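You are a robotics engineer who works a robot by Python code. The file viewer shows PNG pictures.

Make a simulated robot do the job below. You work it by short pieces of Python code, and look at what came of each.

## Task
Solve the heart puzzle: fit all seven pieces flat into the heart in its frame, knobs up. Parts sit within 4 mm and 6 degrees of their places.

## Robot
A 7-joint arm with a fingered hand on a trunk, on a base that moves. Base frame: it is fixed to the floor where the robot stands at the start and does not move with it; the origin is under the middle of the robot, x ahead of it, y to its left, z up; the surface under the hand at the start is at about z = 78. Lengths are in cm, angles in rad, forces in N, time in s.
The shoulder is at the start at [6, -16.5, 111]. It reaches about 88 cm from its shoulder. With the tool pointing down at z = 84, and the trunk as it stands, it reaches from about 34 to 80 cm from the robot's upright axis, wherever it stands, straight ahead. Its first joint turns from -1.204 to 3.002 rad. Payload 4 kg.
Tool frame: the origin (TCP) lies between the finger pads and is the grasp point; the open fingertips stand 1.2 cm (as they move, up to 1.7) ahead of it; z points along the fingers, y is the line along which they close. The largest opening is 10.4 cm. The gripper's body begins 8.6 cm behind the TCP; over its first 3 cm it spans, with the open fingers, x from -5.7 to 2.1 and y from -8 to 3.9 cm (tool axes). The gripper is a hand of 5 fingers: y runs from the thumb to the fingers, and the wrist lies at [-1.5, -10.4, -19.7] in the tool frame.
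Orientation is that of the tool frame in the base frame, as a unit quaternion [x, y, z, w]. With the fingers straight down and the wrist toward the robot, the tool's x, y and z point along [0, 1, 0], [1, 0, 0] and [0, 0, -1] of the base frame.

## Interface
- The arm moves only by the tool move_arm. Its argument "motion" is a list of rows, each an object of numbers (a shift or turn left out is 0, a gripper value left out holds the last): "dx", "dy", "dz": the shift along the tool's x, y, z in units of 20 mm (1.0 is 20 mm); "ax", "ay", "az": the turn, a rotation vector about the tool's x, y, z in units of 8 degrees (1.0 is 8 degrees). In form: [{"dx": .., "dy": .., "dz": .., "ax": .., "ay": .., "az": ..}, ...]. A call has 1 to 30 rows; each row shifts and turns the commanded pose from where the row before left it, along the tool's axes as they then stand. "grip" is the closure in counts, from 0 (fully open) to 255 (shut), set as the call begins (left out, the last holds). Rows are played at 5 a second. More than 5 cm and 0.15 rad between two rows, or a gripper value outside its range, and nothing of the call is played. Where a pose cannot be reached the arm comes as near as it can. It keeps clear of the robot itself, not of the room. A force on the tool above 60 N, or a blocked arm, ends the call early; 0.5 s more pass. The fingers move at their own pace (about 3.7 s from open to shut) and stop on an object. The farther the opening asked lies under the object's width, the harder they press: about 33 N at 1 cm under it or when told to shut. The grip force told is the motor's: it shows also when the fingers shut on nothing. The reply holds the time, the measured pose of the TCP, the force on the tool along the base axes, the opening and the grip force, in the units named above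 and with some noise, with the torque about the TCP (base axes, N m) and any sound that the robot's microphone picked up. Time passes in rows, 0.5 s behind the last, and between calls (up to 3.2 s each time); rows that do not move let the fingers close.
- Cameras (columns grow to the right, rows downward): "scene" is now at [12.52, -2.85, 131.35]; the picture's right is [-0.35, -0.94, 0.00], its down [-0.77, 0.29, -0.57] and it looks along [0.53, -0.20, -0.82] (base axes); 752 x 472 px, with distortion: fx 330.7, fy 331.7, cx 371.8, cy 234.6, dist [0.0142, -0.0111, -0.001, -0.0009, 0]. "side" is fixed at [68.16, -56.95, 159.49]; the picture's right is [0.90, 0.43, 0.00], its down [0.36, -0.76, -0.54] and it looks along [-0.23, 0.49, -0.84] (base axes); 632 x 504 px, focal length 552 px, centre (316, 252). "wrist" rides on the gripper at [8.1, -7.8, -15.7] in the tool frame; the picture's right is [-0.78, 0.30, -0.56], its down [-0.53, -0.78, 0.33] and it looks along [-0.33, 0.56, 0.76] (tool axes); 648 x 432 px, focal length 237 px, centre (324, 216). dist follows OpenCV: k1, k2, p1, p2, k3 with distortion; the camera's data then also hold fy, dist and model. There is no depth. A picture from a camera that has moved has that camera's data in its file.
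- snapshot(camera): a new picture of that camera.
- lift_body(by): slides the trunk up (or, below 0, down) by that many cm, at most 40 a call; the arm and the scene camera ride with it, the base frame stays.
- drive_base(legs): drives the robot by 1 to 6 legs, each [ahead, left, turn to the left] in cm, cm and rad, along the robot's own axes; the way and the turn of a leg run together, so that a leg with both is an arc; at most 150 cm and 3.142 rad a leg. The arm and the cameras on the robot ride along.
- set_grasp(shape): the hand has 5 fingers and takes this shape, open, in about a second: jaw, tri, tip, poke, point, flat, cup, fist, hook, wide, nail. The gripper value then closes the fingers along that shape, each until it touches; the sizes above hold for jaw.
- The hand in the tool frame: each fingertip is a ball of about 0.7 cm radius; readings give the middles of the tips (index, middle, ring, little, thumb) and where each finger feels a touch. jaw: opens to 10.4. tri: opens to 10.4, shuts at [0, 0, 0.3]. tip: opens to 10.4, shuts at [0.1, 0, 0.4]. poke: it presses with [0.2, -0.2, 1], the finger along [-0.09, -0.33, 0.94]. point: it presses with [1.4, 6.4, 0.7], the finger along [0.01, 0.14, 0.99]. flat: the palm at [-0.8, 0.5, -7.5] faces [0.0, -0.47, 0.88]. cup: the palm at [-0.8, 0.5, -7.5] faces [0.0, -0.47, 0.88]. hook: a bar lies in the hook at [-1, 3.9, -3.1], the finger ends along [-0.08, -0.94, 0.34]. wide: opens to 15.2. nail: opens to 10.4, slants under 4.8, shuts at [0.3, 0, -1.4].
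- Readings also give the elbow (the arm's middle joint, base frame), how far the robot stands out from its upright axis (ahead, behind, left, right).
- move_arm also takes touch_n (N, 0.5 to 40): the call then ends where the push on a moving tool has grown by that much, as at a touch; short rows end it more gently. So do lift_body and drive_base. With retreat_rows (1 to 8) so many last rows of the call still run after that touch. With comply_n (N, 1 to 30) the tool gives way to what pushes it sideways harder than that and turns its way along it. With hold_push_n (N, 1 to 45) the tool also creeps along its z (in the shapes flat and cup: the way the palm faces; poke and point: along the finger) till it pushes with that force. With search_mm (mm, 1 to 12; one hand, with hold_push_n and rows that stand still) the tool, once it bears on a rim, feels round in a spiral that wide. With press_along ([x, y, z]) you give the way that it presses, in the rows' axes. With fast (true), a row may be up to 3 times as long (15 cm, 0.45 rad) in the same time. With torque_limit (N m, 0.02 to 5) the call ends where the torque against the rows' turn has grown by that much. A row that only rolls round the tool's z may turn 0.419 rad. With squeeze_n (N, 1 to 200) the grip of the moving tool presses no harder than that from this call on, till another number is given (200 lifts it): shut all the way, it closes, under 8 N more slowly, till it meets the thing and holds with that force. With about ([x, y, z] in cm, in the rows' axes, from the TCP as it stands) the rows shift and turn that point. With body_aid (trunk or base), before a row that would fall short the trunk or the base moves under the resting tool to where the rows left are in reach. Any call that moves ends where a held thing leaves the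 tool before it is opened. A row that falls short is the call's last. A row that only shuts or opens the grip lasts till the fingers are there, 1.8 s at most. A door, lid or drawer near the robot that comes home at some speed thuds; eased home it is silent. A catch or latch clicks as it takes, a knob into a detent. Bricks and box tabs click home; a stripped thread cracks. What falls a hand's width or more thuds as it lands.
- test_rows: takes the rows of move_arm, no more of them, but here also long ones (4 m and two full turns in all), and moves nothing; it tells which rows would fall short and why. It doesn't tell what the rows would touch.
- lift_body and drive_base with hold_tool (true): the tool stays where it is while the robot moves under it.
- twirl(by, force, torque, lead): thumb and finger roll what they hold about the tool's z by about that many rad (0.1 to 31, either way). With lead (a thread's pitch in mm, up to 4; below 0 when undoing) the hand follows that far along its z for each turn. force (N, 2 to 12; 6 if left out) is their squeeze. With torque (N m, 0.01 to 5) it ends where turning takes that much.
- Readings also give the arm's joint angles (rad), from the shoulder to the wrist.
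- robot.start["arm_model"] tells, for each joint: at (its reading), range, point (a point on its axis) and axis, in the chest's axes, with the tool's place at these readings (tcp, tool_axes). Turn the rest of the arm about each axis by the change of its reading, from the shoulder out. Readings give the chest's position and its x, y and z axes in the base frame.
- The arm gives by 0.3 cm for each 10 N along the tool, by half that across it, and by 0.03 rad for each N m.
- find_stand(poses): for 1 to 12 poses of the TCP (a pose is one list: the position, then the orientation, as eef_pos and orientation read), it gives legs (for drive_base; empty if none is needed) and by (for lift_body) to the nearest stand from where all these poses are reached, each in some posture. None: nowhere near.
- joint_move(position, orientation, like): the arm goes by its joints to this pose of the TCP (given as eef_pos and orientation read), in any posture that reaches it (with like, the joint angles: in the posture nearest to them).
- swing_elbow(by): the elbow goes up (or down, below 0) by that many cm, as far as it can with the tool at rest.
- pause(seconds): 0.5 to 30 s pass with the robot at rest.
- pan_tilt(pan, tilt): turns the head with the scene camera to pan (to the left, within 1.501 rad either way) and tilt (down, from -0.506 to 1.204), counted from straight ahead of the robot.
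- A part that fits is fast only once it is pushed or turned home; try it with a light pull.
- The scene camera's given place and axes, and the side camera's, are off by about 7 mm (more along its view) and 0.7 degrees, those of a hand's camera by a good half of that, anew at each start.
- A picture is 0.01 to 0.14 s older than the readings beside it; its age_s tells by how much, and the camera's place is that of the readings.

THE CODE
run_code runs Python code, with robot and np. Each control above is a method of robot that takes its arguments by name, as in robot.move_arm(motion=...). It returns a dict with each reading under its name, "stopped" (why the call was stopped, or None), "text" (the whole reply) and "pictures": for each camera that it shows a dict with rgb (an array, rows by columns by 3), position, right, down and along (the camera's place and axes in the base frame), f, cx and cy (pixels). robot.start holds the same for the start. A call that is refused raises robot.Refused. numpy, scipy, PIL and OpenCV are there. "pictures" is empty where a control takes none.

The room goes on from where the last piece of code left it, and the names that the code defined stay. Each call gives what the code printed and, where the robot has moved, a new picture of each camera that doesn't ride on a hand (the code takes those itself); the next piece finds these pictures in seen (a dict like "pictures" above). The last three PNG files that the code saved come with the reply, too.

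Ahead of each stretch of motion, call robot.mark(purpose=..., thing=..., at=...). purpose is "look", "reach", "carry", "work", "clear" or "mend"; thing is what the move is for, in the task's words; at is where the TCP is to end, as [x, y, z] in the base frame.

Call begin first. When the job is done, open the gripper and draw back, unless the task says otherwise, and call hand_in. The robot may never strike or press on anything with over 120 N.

Request:
begin()

```text
The code runs in /workdir/runs/start0.
time_s: 0.0
eef_pos: [50.01, 9.35, 106.23]
orientation: [0.707, 0.707, 0.0, -0.001]
ft_force: [0.0, 0.5, -0.7]
wrist_torque: [0.01, -0.02, -0.01]
gripper_width: 10.35
grasp_force: 0.2
shape: jaw
fingertips: [[0.65, 5.8, 0.37], [-1.14, 5.9, 0.37], [-2.76, 5.85, -0.08], [-4.26, 5.68, -1.91], [-0.01, -5.94, 0.19]]
joint angles: [1.644, 0.213, -1.187, 1.81, -2.087, 1.906, -1.744]
elbow: [39.19, -21.89, 113.89]
trunk travel left (down, up): [-60.5, 30.5]
robot x, y, heading: [0.29, -0.08, -0.002]
stands out: [57.7, 24.0, 24.0, 28.4]
chest position: [0.33, -0.2, 111.02]
chest axes: [[1.0, 0.0, -0.0028], [0.0, 1.0, 0.0011], [0.0028, -0.0011, 1.0]]
head pan, tilt: [-0.361, 0.965]
at 0 s; pictures: scene, side
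```

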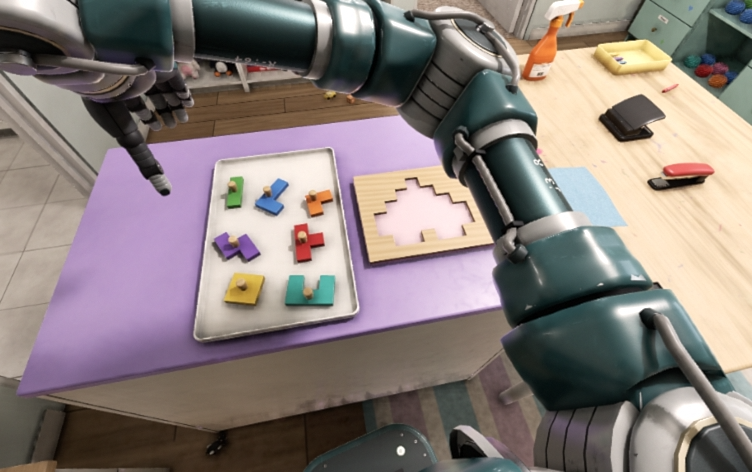

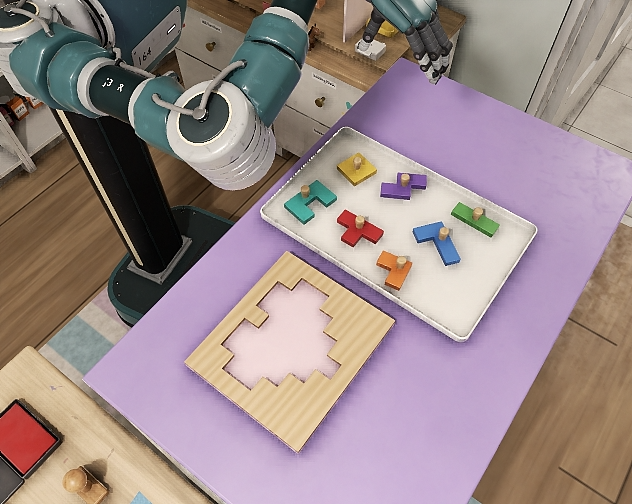

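```python
import cv2, json
from PIL import Image
print(robot.start.keys())
for k,v in robot.start['pictures'].items():
    print(k,{a:b for a,b in v.items() if a!='rgb'})
print(robot.start['arm_model'])
def crop(rgb,box,s,name):
    x0,y0,x1,y1=box
    im=cv2.resize(np.ascontiguousarray(rgb[y0:y1,x0:x1]).astype(np.uint8),None,fx=s,fy=s,interpolation=cv2.INTER_CUBIC)
    Image.fromarray(im).save(name)
P0=robot.start['pictures']
crop(P0['side']['rgb'],(260,120,540,340),5,'a.png')
crop(P0['side']['rgb'],(170,240,410,460),5,'b.png')
r=robot.snapshot(camera='wrist')
print(r.keys()); print(r['text'])
w=r['pictures']['wrist']; print({a:b for a,b in w.items() if a!='rgb'})
crop(w['rgb'],(0,0,648,432),2,'c.png')
```

```text
dict_keys(['stopped', 'text', 'time_s', 'eef_pos', 'orientation', 'ft_force', 'wrist_torque', 'gripper_width', 'grasp_force', 'shape', 'fingertips', 'joint angles', 'elbow', 'trunk travel left (down, up)', 'robot x, y, heading', 'stands out', 'chest position', 'chest axes', 'head pan, tilt', 'pictures', 'arm_model'])
scene {'position': array([ 12.52,  -2.85, 131.35]), 'right': array([-0.3541, -0.9352,  0.    ]), 'down': array([-0.7707,  0.2918, -0.5664]), 'along': array([ 0.5297, -0.2006, -0.8241]), 'f': 330.7, 'cx': 371.8, 'cy': 234.6, 'fy': 331.7, 'dist': array([ 0.0142, -0.0111, -0.001 , -0.0009,  0.    ]), 'model': 'radial', 'age_s': 0.041}
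wrist {'position': array([ 42.27,  17.43, 121.96]), 'right': array([ 0.2969, -0.7768,  0.5553]), 'down': array([-0.7776, -0.5342, -0.3317]), 'along': array([ 0.5543, -0.3333, -0.7627]), 'f': 236.6, 'cx': 324.0, 'cy': 216.0, 'age_s': 0.029}
side {'position': array([ 68.16, -56.95, 159.49]), 'right': array([0.9022, 0.4313, 0.    ]), 'down': array([ 0.3635, -0.7605, -0.5381]), 'along': array([-0.2321,  0.4855, -0.8429]), 'f': 552.3, 'cx': 316.0, 'cy': 252.0, 'age_s': 0.024}
{'at': [1.6441, 0.21293, -1.18665, 1.81078, -2.08689, 1.90555, -1.74376], 'range': [[-1.15192, 2.96706], [-0.40143, 2.56563], [-2.56563, 2.56563], [0.03491, 2.51327], [-2.86234, 2.86234], [-2.00713, 2.00713], [-3.00197, 3.00197]], 'point': [[5.68, -9.38, 0.02], [5.68, -16.38, 0.02], [15.62, -18.54, 0.78], [39.15, -21.75, 3.33], [40.41, -12.2, 7.34], [38.9, 8.05, 15.14], [42.23, 8.05, 10.77]], 'axis': [[0.0, -1.0, 0.0011], [0.076, -0.0011, -0.9971], [0.9746, -0.2113, 0.0745], [-0.1495, -0.3653, 0.9188], [-0.0694, 0.9308, 0.3588], [-0.7841, 0.1715, -0.5965], [0.6053, -0.0009, -0.796]], 'slides': [False, False, False, False, False, False, False], 'tcp': [49.44, 9.53, -4.53], 'tool_axes': [[0.0001, 1.0, -0.0011], [1.0, -0.0001, 0.0044], [0.0044, -0.0011, -1.0]]}
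dict_keys(['stopped', 'text', 'taken', 'pictures'])
taken
{'position': array([ 42.27,  17.43, 121.96]), 'right': array([ 0.2969, -0.7768,  0.5553]), 'down': array([-0.7776, -0.5342, -0.3317]), 'along': array([ 0.5543, -0.3333, -0.7627]), 'f': 236.6, 'cx': 324.0, 'cy': 216.0, 'age_s': 0.029}
at 0 s; pictures: a.png, b.png, c.png
```

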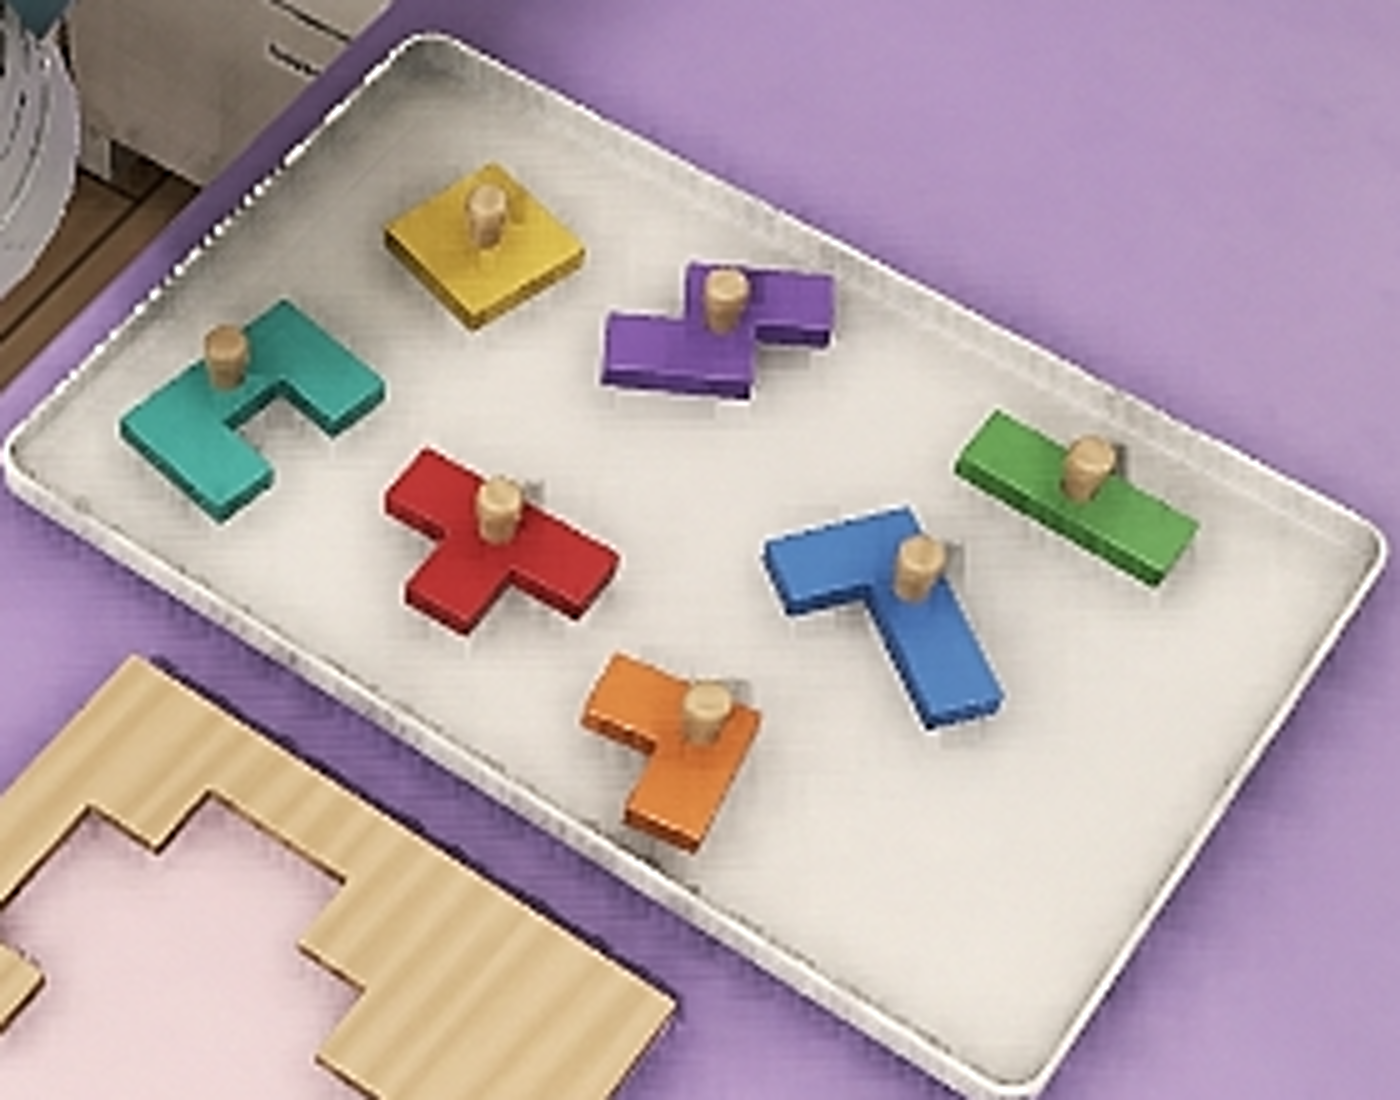

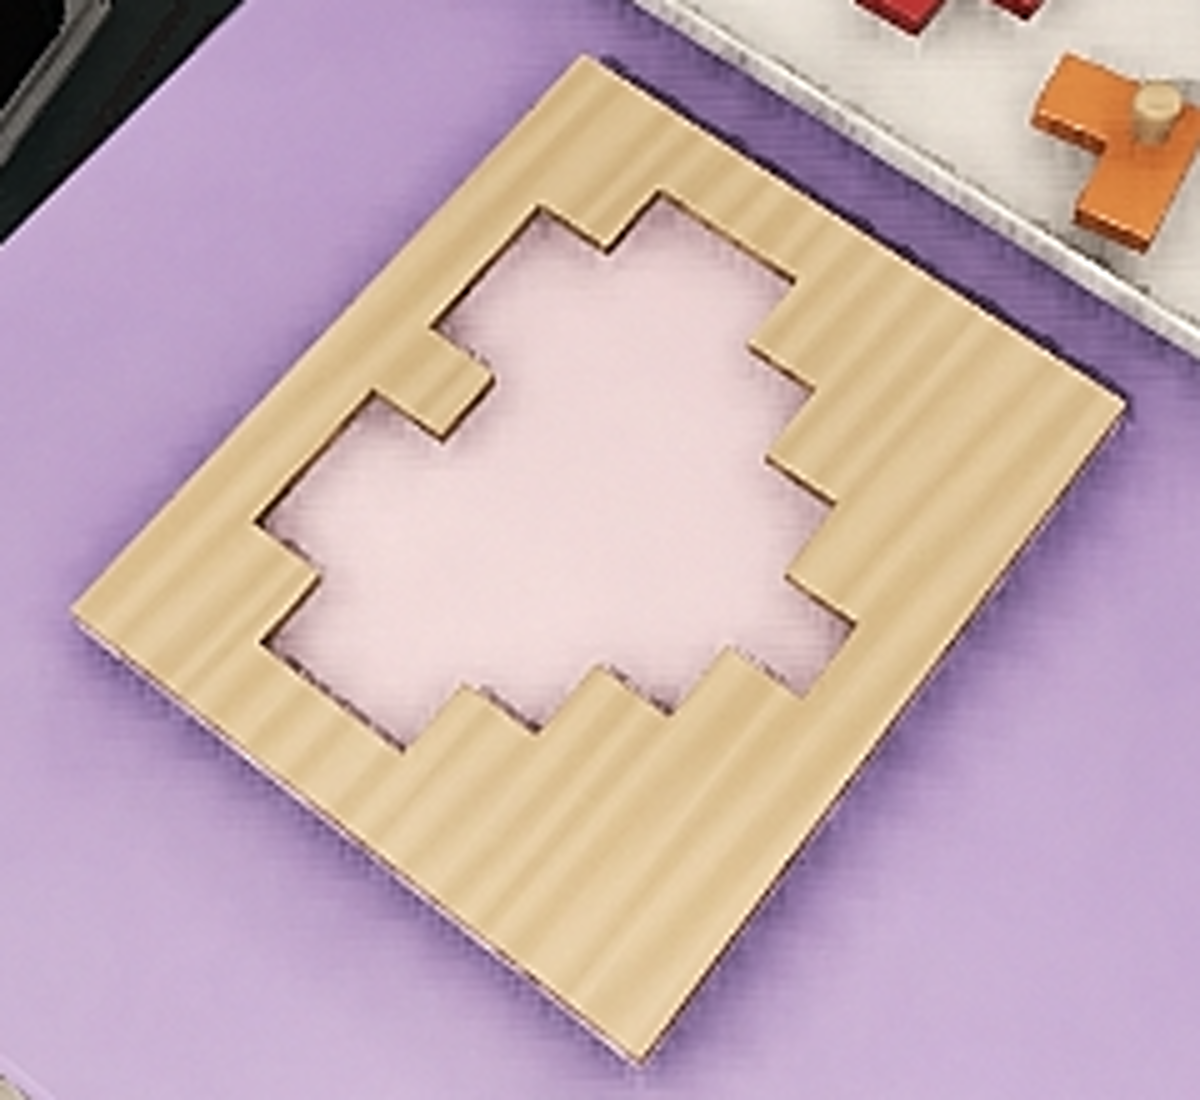

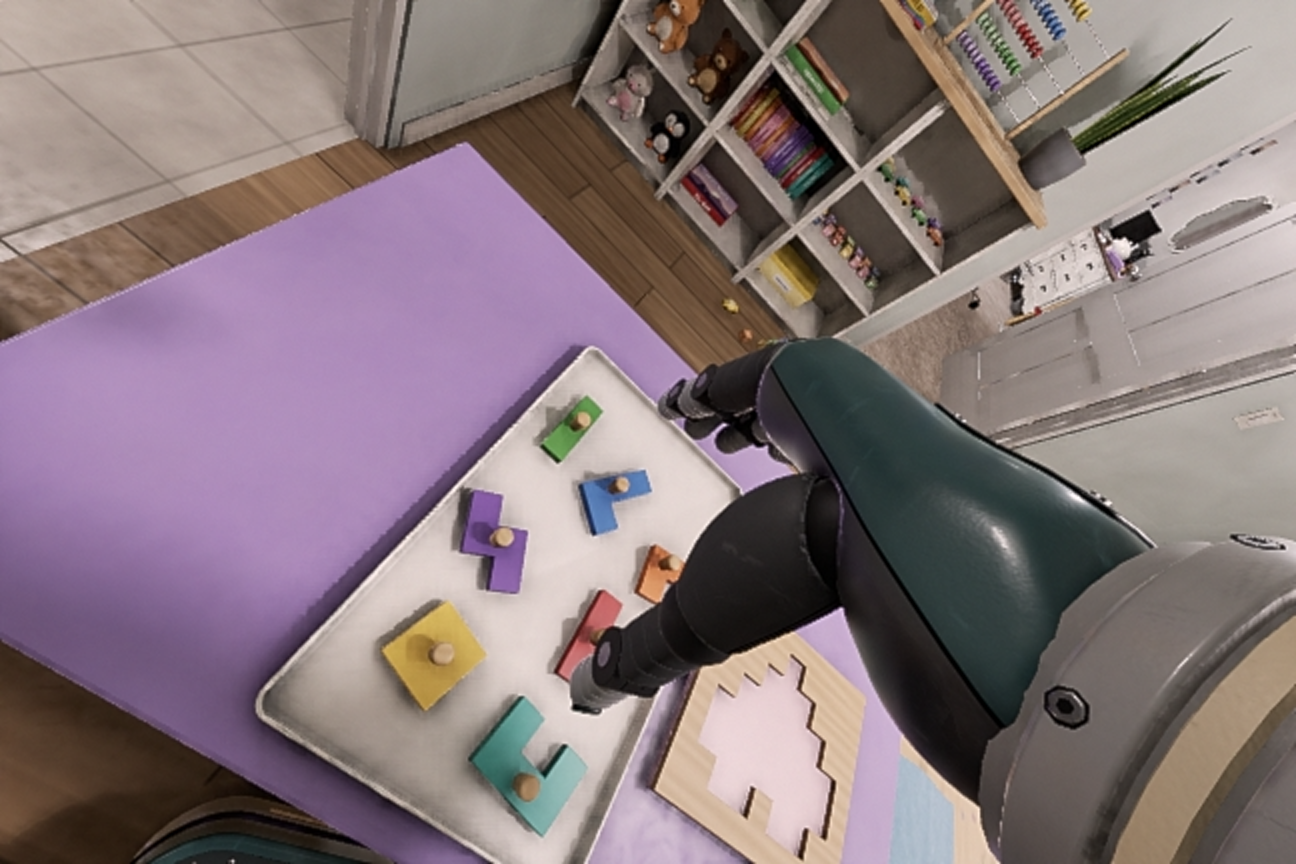

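```python
from scipy.spatial.transform import Rotation as Rot
def snap(cam,n=6):
    ims=[]
    for i in range(n):
        p=robot.snapshot(camera=cam)['pictures'][cam]; ims.append(p['rgb'].astype(np.float32))
    p=dict(p); p['rgb']=np.mean(ims,0); p['sd']=float(np.std(ims,0).mean()); return p
S0={c:snap(c,8) for c in ['scene','side','wrist']}
print({c:S0[c]['sd'] for c in S0})
def camR(c):
    R=np.array([c['right'],c['down'],c['along']],float)
    u,s,vt=np.linalg.svd(R); return u@vt
def proj(c,P):
    P=np.asarray(P,float); q=(P-c['position'])@camR(c).T
    x=q[...,0]/q[...,2]; y=q[...,1]/q[...,2]
    if 'dist' in c:
        k1,k2,p1,p2,k3=c['dist']; r2=x*x+y*y; d=1+k1*r2+k2*r2*r2+k3*r2**3
        x,y=x*d+2*p1*x*y+p2*(r2+2*x*x), y*d+p1*(r2+2*y*y)+2*p2*x*y
    return np.stack([c['f']*x+c['cx'],c.get('fy',c['f'])*y+c['cy']],-1)
def ray(c,uv):
    uv=np.asarray(uv,float).reshape(-1,2)
    K=np.array([[c['f'],0,c['cx']],[0,c.get('fy',c['f']),c['cy']],[0,0,1]])
    n=cv2.undistortPoints(uv.reshape(-1,1,2),K,np.array(c.get('dist',np.zeros(5)),float)).reshape(-1,2)
    return np.c_[n,np.ones(len(n))]@camR(c)
def unproj(c,uv,z):
    d=ray(c,uv); t=(z-c['position'][2])/d[:,2]; return c['position']+d*t[:,None]
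def ortho(c,z,xr,yr,s=25,grid=5):
    # picture: up=+x, left=+y
    xs=np.arange(xr[1],xr[0],-1/s); ys=np.arange(yr[1],yr[0],-1/s)
    X,Y=np.meshgrid(xs,ys,indexing='ij')
    uv=proj(c,np.stack([X,Y,np.full_like(X,z)],-1)).astype(np.float32)
    im=cv2.remap(c['rgb'].astype(np.float32),uv[...,0],uv[...,1],cv2.INTER_CUBIC).clip(0,255).astype(np.uint8)
    if grid:
        for x in range(int(np.ceil(xr[0]/grid))*grid,int(xr[1])+1,grid):
            r=int((xr[1]-x)*s); cv2.line(im,(0,r),(im.shape[1],r),(0,0,0),1); cv2.putText(im,str(x),(2,r-2),0,0.5,(0,0,0),1)
        for y in range(int(np.ceil(yr[0]/grid))*grid,int(yr[1])+1,grid):
            r=int((yr[1]-y)*s); cv2.line(im,(r,0),(r,im.shape[0]),(0,0,0),1); cv2.putText(im,str(y),(r+2,12),0,0.5,(0,0,0),1)
    return im
def save(im,n): Image.fromarray(np.clip(im,0,255).astype(np.uint8)).save(n)
for c,n in zip(['side','scene','wrist'],'abc'):
    save(ortho(S0[c],79.2,(30,78),(-42,16),22),n+'.png')
```

```text
{'scene': 0.7287750840187073, 'side': 0.7021872997283936, 'wrist': 7.415628433227539}
at 0 s; pictures: a.png, b.png, c.png
```

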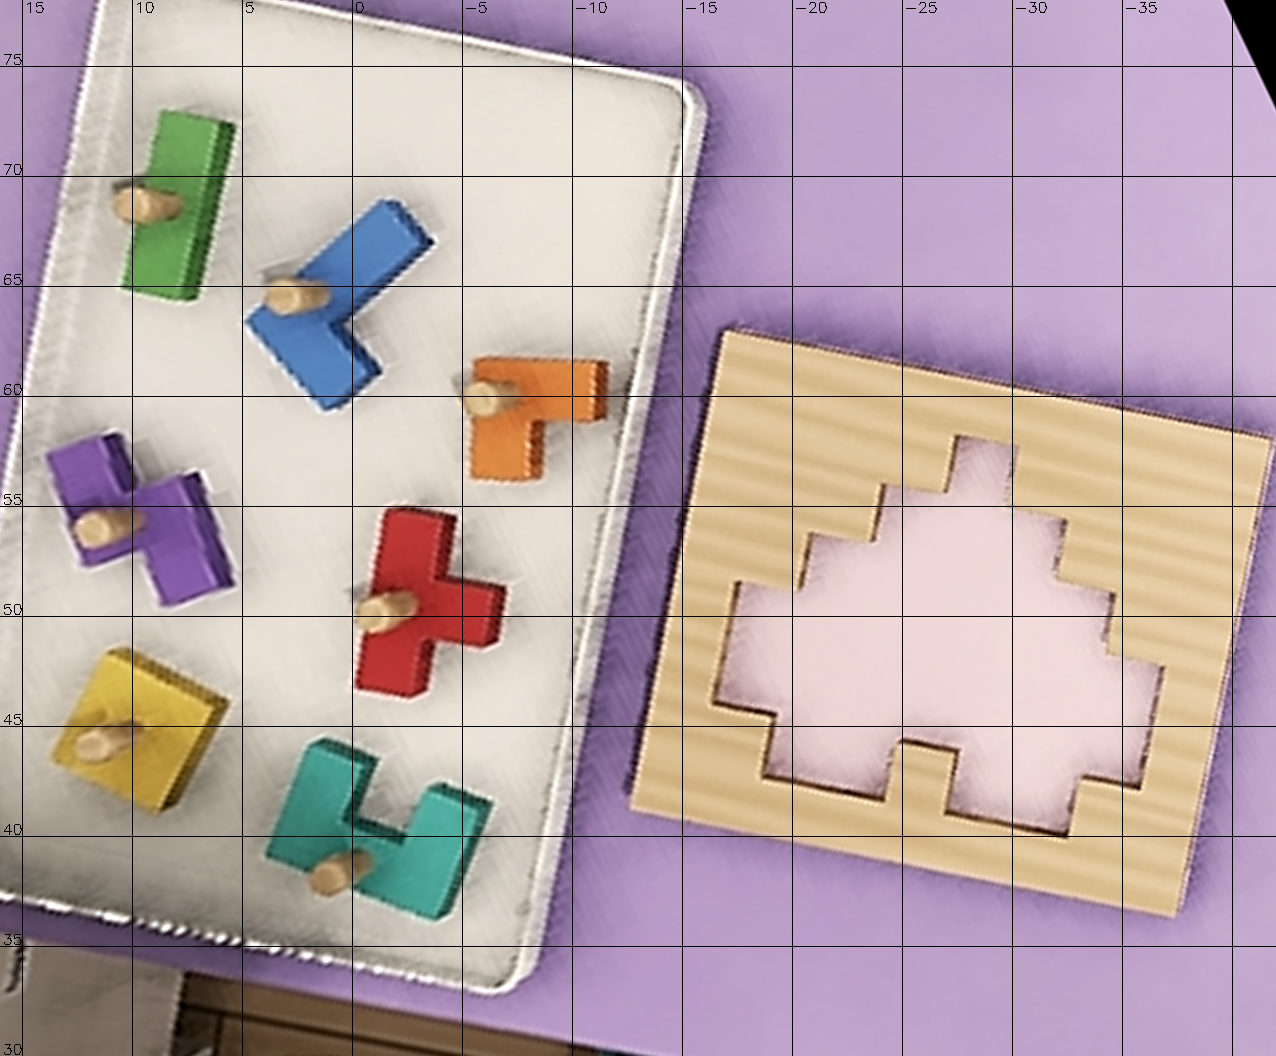

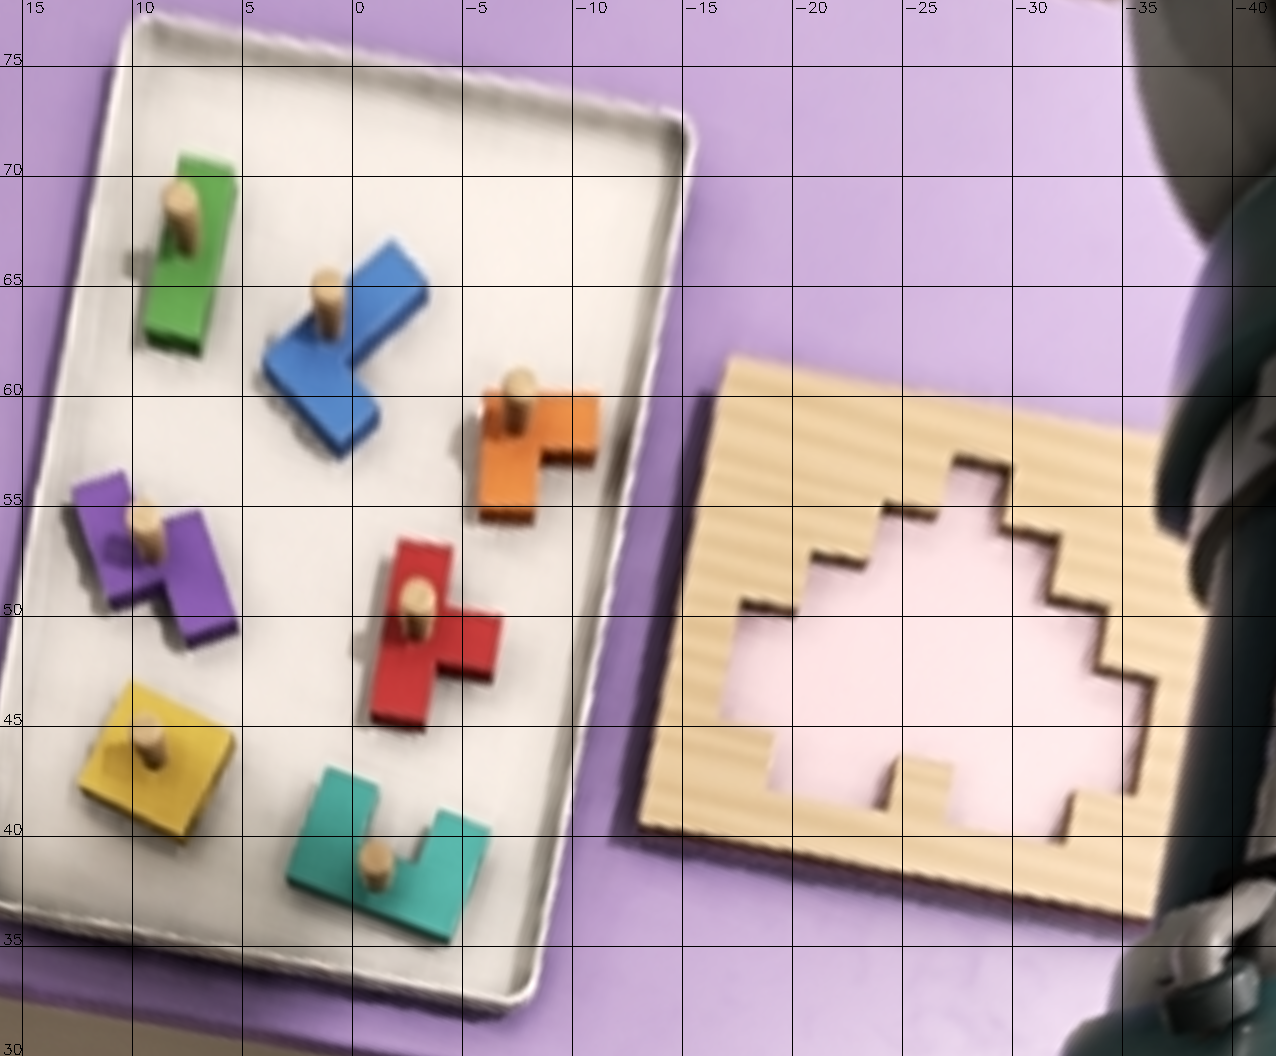

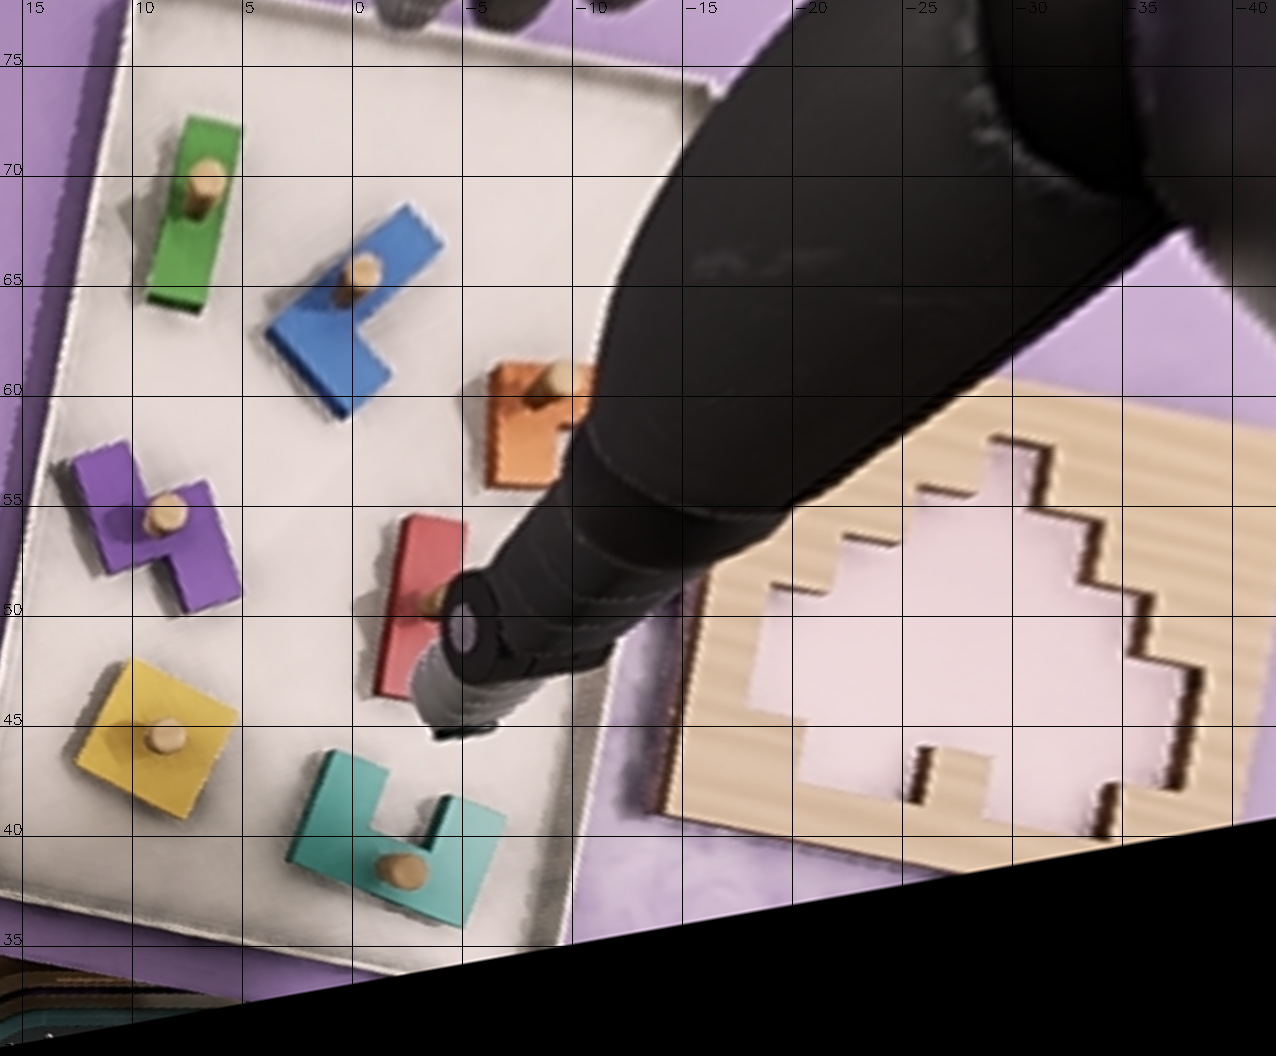

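```python
HEART=[(i,0) for i in (1,2,4,5)]+[(i,j) for j in (1,2) for i in range(7)]+[(i,3) for i in range(1,6)]+[(i,4) for i in (2,3,4)]+[(3,5)]
SH={'green':[(0,0),(0,1),(0,2)],'blue':[(0,0),(0,1),(0,2),(1,0)],'orange':[(0,0),(0,1),(1,1)],'purple':[(0,1),(0,2),(1,0),(1,1)],
'red':[(0,0),(0,1),(0,2),(1,1)],'yellow':[(0,0),(0,1),(1,0),(1,1)],'teal':[(0,0),(1,0),(2,0),(0,1),(2,1)]}
ang0={'green':-12,'blue':-48,'orange':-2,'purple':19,'red':-9,'yellow':-27,'teal':-20}; fa=-11
def rotc(c,k):
    x,y=c
    for _ in range(k%4): x,y=-y,x
    return x,y
H=set(HEART); PL={}
wrap=lambda a:(a+180)%360-180
for n,cs in SH.items():
    d={}
    for k in range(4):
        rc=[rotc(c,k) for c in cs]
        for a in range(-3,10):
            for b in range(-3,10):
                s=frozenset((x+a,y+b) for x,y in rc)
                if s<=H:
                    t=wrap(fa+90*k-ang0[n])
                    if s not in d or abs(t)<abs(d[s][3]): d[s]=(k,a,b,t)
    PL[n]=d
sols=[]
def rec(free,left,cur):
    if not left: sols.append(dict(cur)); return
    c=min(free)
    for n in left:
        for s,v in PL[n].items():
            if c in s and s<=free: rec(free-s,[m for m in left if m!=n],cur+[(n,(s,v))])
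rec(H,list(SH),[])
print(len(sols))
sols.sort(key=lambda s:sum(abs(v[1][3])**2 for v in s.values()))
def show(s):
    for j in range(5,-1,-1):
        print(' '.join(next((n[0].upper() for n in s if (i,j) in s[n][0]),'.') for i in range(7)))
    print({n:v[1] for n,v in s.items()})
for s in sols[:10]: show(s)
```

```text
1
. . . R . . .
. . R R R . .
. Y Y B B B .
P Y Y B G G G
P P T T T O O
. P T . T O .
{'purple': (0, 0, 0, -30), 'yellow': (0, 1, 2, 16), 'teal': (2, 4, 1, -171), 'red': (1, 4, 4, 88), 'blue': (3, 3, 3, -53), 'green': (3, 4, 2, -89), 'orange': (0, 5, 0, -9)}
at 0 s; pictures: none, as the robot has not moved
```

```python
SOL=sols[0]
crop(S0['scene']['rgb'],(200,165,350,315),8,'a.png')
crop(S0['wrist']['rgb'],(180,190,350,425),6,'b.png')
crop(S0['side']['rgb'],(275,140,435,255),9,'c.png')
import os; print(os.cpu_count())
ims=[robot.snapshot(camera='wrist')['pictures']['wrist'] for i in range(4)]
for p in ims: print(p['rgb'].mean((0,1)),p['position'],p['along'])
```

```text
2
[137.17143561 121.36920582 124.9001879 ] [ 42.27  17.43 121.96] [ 0.5543 -0.3333 -0.7627]
[150.93678555 133.76458548 137.61384388] [ 42.27  17.43 121.96] [ 0.5543 -0.3333 -0.7627]
[138.98107067 122.99063    126.56831561] [ 42.27  17.43 121.96] [ 0.5543 -0.3333 -0.7627]
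[139.462495   123.42694044 127.01281364] [ 42.27  17.43 121.96] [ 0.5543 -0.3333 -0.7627]
at 0 s; pictures: a.png, b.png, c.png
```

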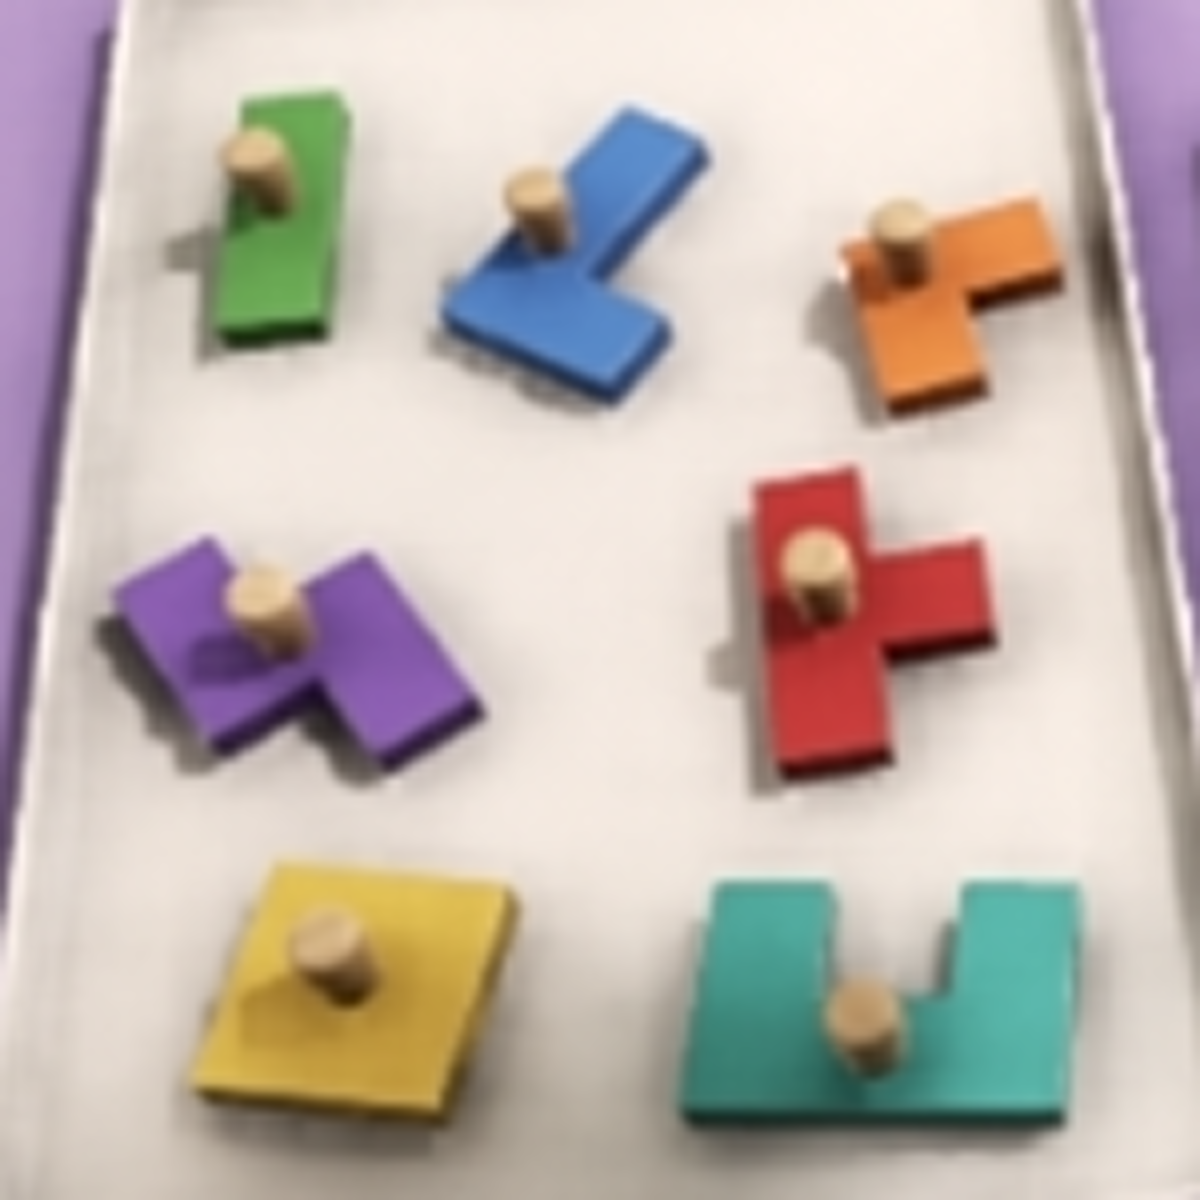

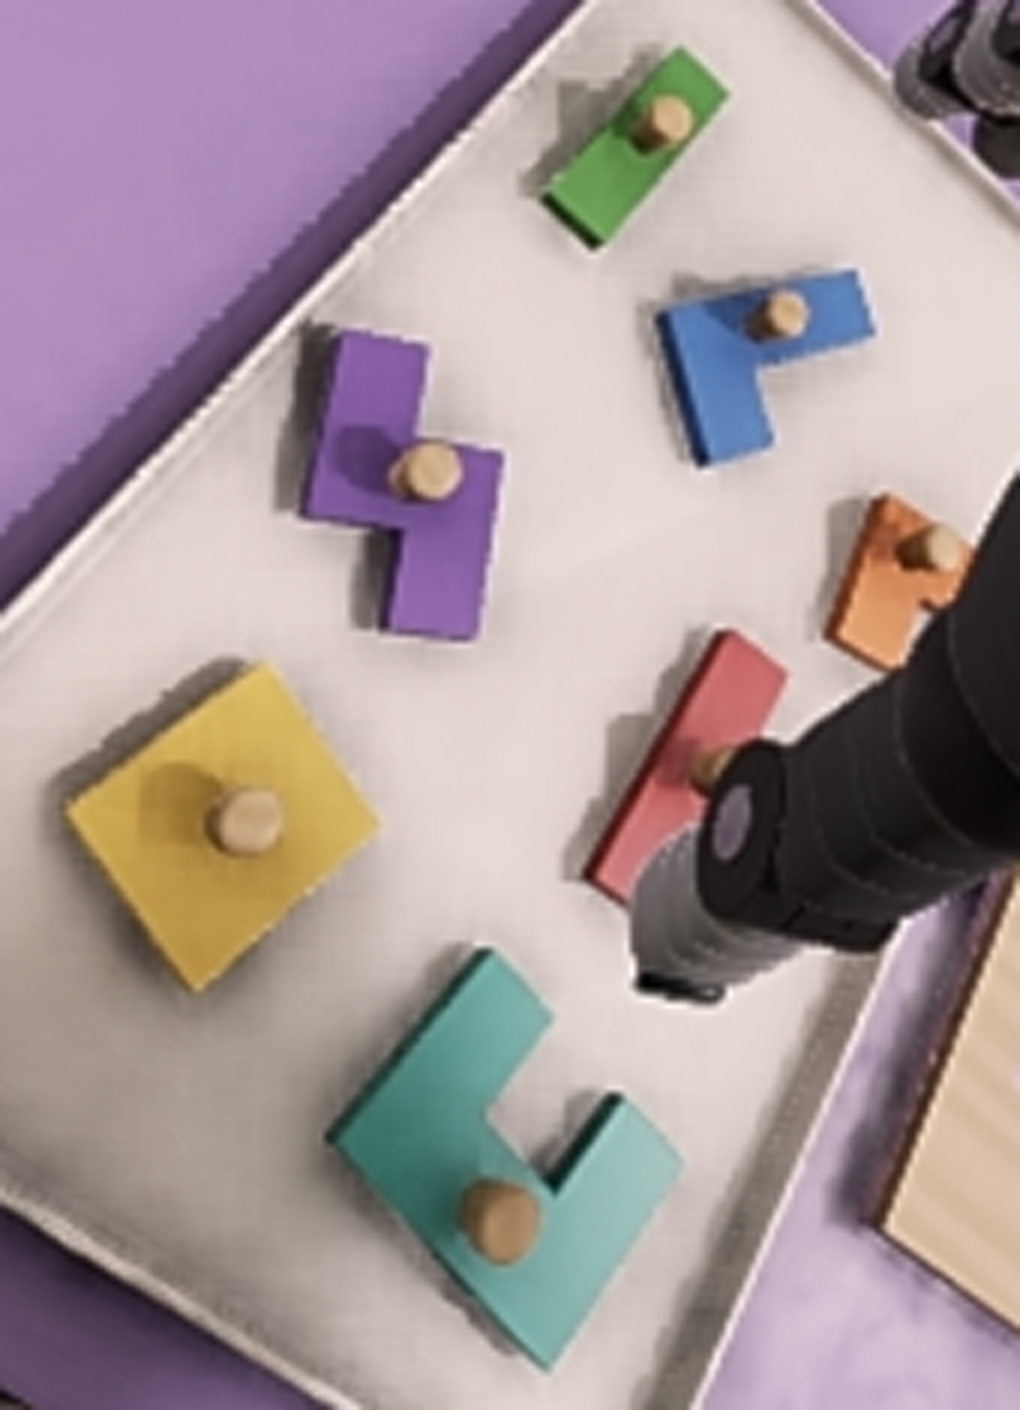

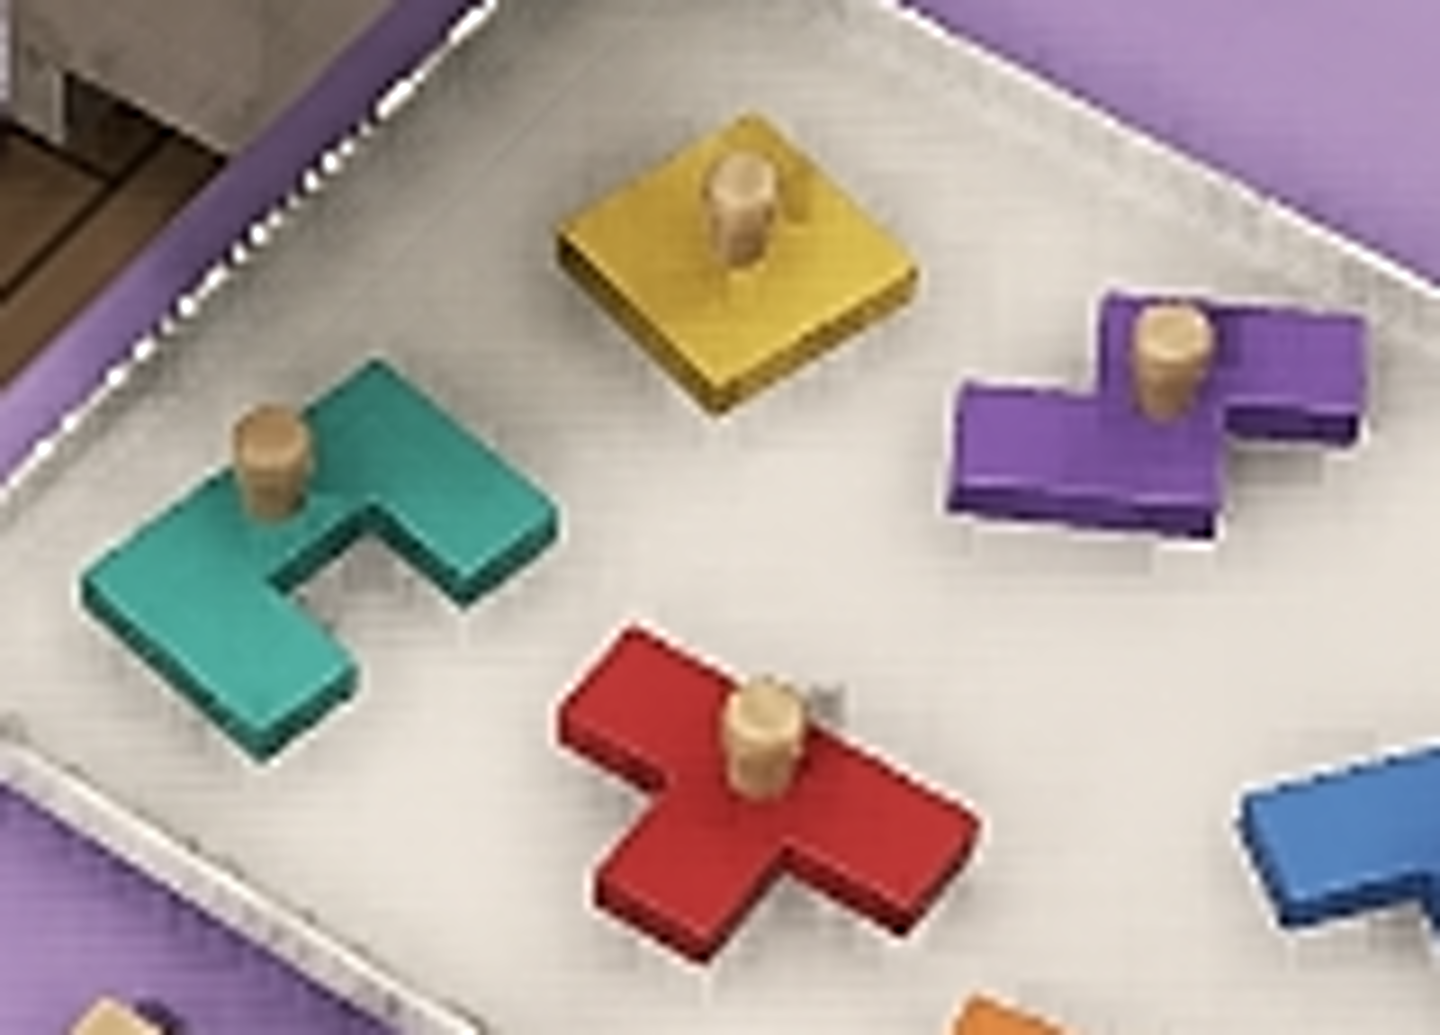

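```python
from scipy.optimize import least_squares
from scipy.ndimage import map_coordinates, gaussian_filter1d
def outline(cells):
    E={}
    cs=set(cells)
    for i,j in cs:
        if (i,j-1) not in cs: E[(i,j)]=(i+1,j)
        if (i+1,j) not in cs: E[(i+1,j)]=(i+1,j+1)
        if (i,j+1) not in cs: E[(i+1,j+1)]=(i,j+1)
        if (i-1,j) not in cs: E[(i,j+1)]=(i,j)
    p=min(E); L=[p]
    while E[L[-1]]!=p: L.append(E[L[-1]])
    L=np.array(L,float); V=[];N=[]
    for k in range(len(L)):
        a=L[k]-L[k-1]; b=L[(k+1)%len(L)]-L[k]
        if not np.allclose(a,b): V.append(L[k]-0.5); N.append([a[1]+b[1],-a[0]-b[0]])
    return np.array(V),np.array(N)
KN={'green':(0,1),'blue':(0,1),'orange':(0,1),'purple':(.5,1),'red':(0,1),'yellow':(.5,.5),'teal':(1,0)}  # local origin (near knob)
OUT={n:(outline(SH[n])[0]-KN[n],outline(SH[n])[1]) for n in SH}
OUT['hole']=(outline(HEART)[0]-(3,2.5),outline(HEART)[1])
def R2(th): 
    a=np.radians(th-90); return np.array([[np.cos(a),-np.sin(a)],[np.sin(a),np.cos(a)]])
M=dict(c=[2.75],g=[0.1],h=[0.05],zf=[79.5],zp=[79.2],t=[1.0],d=[0.8],fw=[12.6,11.0],frame=[49.5,-27.2,-11.],
 green=[68,7.5,-12.],blue=[64.5,0.5,-48.],orange=[60,-7.2,-2.],purple=[54,9.2,19.],red=[50,-2.7,-9.],yellow=[44.5,9.2,-27.],teal=[38.8,-1.2,-20.],
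 c_scene=[0]*6,c_side=[0]*6,c_wrist=[0]*6)
M={k:np.array(v,float) for k,v in M.items()}
def loc(M,n):
    if n=='outer': w,h=M['fw']; return np.array([[-w,-h],[w,-h],[w,h],[-w,h]])
    V,N=OUT[n]; return V*M['c'][0]+N*(M['h'][0] if n=='hole' else -M['g'][0])
def poly(M,n):
    if n in('hole','outer'): p=M['frame']; z=M['zf'][0]
    else: p=M[n]; z=M['zp'][0]
    q=loc(M,n)@R2(p[2]).T+p[:2]; return np.c_[q,np.full(len(q),z)]
def corr(c,d):
    R=camR(c); c2=dict(c); c2['position']=c['position']+d[:3]@R
    R=Rot.from_rotvec(np.radians(d[3:])).as_matrix()@R; c2['right'],c2['down'],c2['along']=R; return c2
def fit(M,keys,fun,**kw):
    x0=np.concatenate([M[k] for k in keys])
    def un(x):
        m=dict(M);i=0
        for k in keys: m[k]=x[i:i+len(M[k])]; i+=len(M[k])
        return m
    r=least_squares(lambda x:fun(un(x)),x0,**kw); fit.r=r
    try:
        sd=np.sqrt(np.diag(np.linalg.inv(r.jac.T@r.jac))); fit.sd={k:un(sd)[k] for k in keys}
    except Exception: fit.sd=None
    return un(r.x)
pk={'side':{'outer':[(724,330),(1272,438),(1176,916),(631,806)],'hole':[(955,435),(1017,446),(735,581),(713,704),(1068,835),(1163,666)],'green':[(161,111),(123,286)],'yellow':[(51,759),(159,813)],'teal':[(266,856),(432,920)],'blue':[(246,321),(384,200),(324,410)],'orange':[(475,358),(472,478)],'purple':[(47,454),(163,607)],'red':[(386,508),(356,689)]},
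'scene':{'outer':[(730,355),(640,822)],'hole':[(953,454),(1012,465),(740,598),(1157,678),(1066,842)],'green':[(180,155),(146,330)],'yellow':[(80,785),(184,838),(133,681)],'teal':[(288,875),(449,938)],'orange':[(484,392),(598,393)],'red':[(398,539),(371,711)]},
'wrist':{'outer':[(668,812)],'green':[(189,116),(147,293)],'yellow':[(76,763),(186,819),(133,659),(239,713)],'teal':[(290,860),(464,927)],'blue':[(409,204),(270,325)],'purple':[(73,461),(242,594)]}}
obs=[]
for cam in pk:
    for n in pk[cam]:
        for a,b in pk[cam][n]:
            W=np.array([78-b/22,16-a/22,79.2]); k=np.argmin(np.linalg.norm(poly(M,n)-W,axis=1)); obs.append((cam,n,k,proj(S0[cam],W)))
def pri(m): return np.r_[m['c_scene']/[.5,.5,.8,.5,.5,.5],m['c_side']/[.5,.5,.8,.5,.5,.5],m['c_wrist']/[.3,.3,.45,.3,.3,.3]]
def f0(m):
    C={c:corr(S0[c],m['c_'+c]) for c in S0}
    return np.r_[np.concatenate([(proj(C[c],poly(m,n)[k])-uv)/0.6 for c,n,k,uv in obs]),pri(m)]
M=fit(M,[k for k in M if k not in 'tdgh'],f0,loss='soft_l1')
np.set_printoptions(precision=3,suppress=True,linewidth=160)
for k in M: print(k,M[k],fit.sd.get(k))
print(np.abs(fit.r.fun).max(), fit.r.fun.std())
```

```text
c [2.792] [0.029]
g [0.1] None
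h [0.05] None
zf [79.602] [0.622]
zp [79.299] [0.638]
t [1.] None
d [0.8] None
fw [12.547 11.002] [0.134 0.121]
frame [ 49.517 -27.882 -11.024] [0.369 0.401 0.297]
green [ 68.254   7.41  -12.397] [0.442 0.39  0.87 ]
blue [ 64.797   0.089 -48.783] [0.415 0.366 0.781]
orange [60.068 -7.561 -0.984] [0.391 0.35  1.292]
purple [53.939  9.135 18.31 ] [0.385 0.377 0.784]
red [50.322 -2.882 -9.285] [0.375 0.343 0.94 ]
yellow [ 44.39    9.09  -27.211] [0.374 0.367 0.649]
teal [ 38.62   -1.18  -21.408] [0.384 0.342 0.692]
c_scene [-0.02  -0.848 -1.462  0.066 -0.191 -0.395] [0.364 0.567 0.483 0.3   0.279 0.272]
c_side [0.035 0.078 0.092 0.186 0.336 0.037] [0.426 0.439 0.681 0.258 0.254 0.267]
c_wrist [-0.141  0.107  0.119 -0.146  0.198 -0.181] [0.337 0.296 0.401 0.274 0.349 0.291]
1.8274860114012694 0.4855468621018364
at 0 s; pictures: none, as the robot has not moved
```

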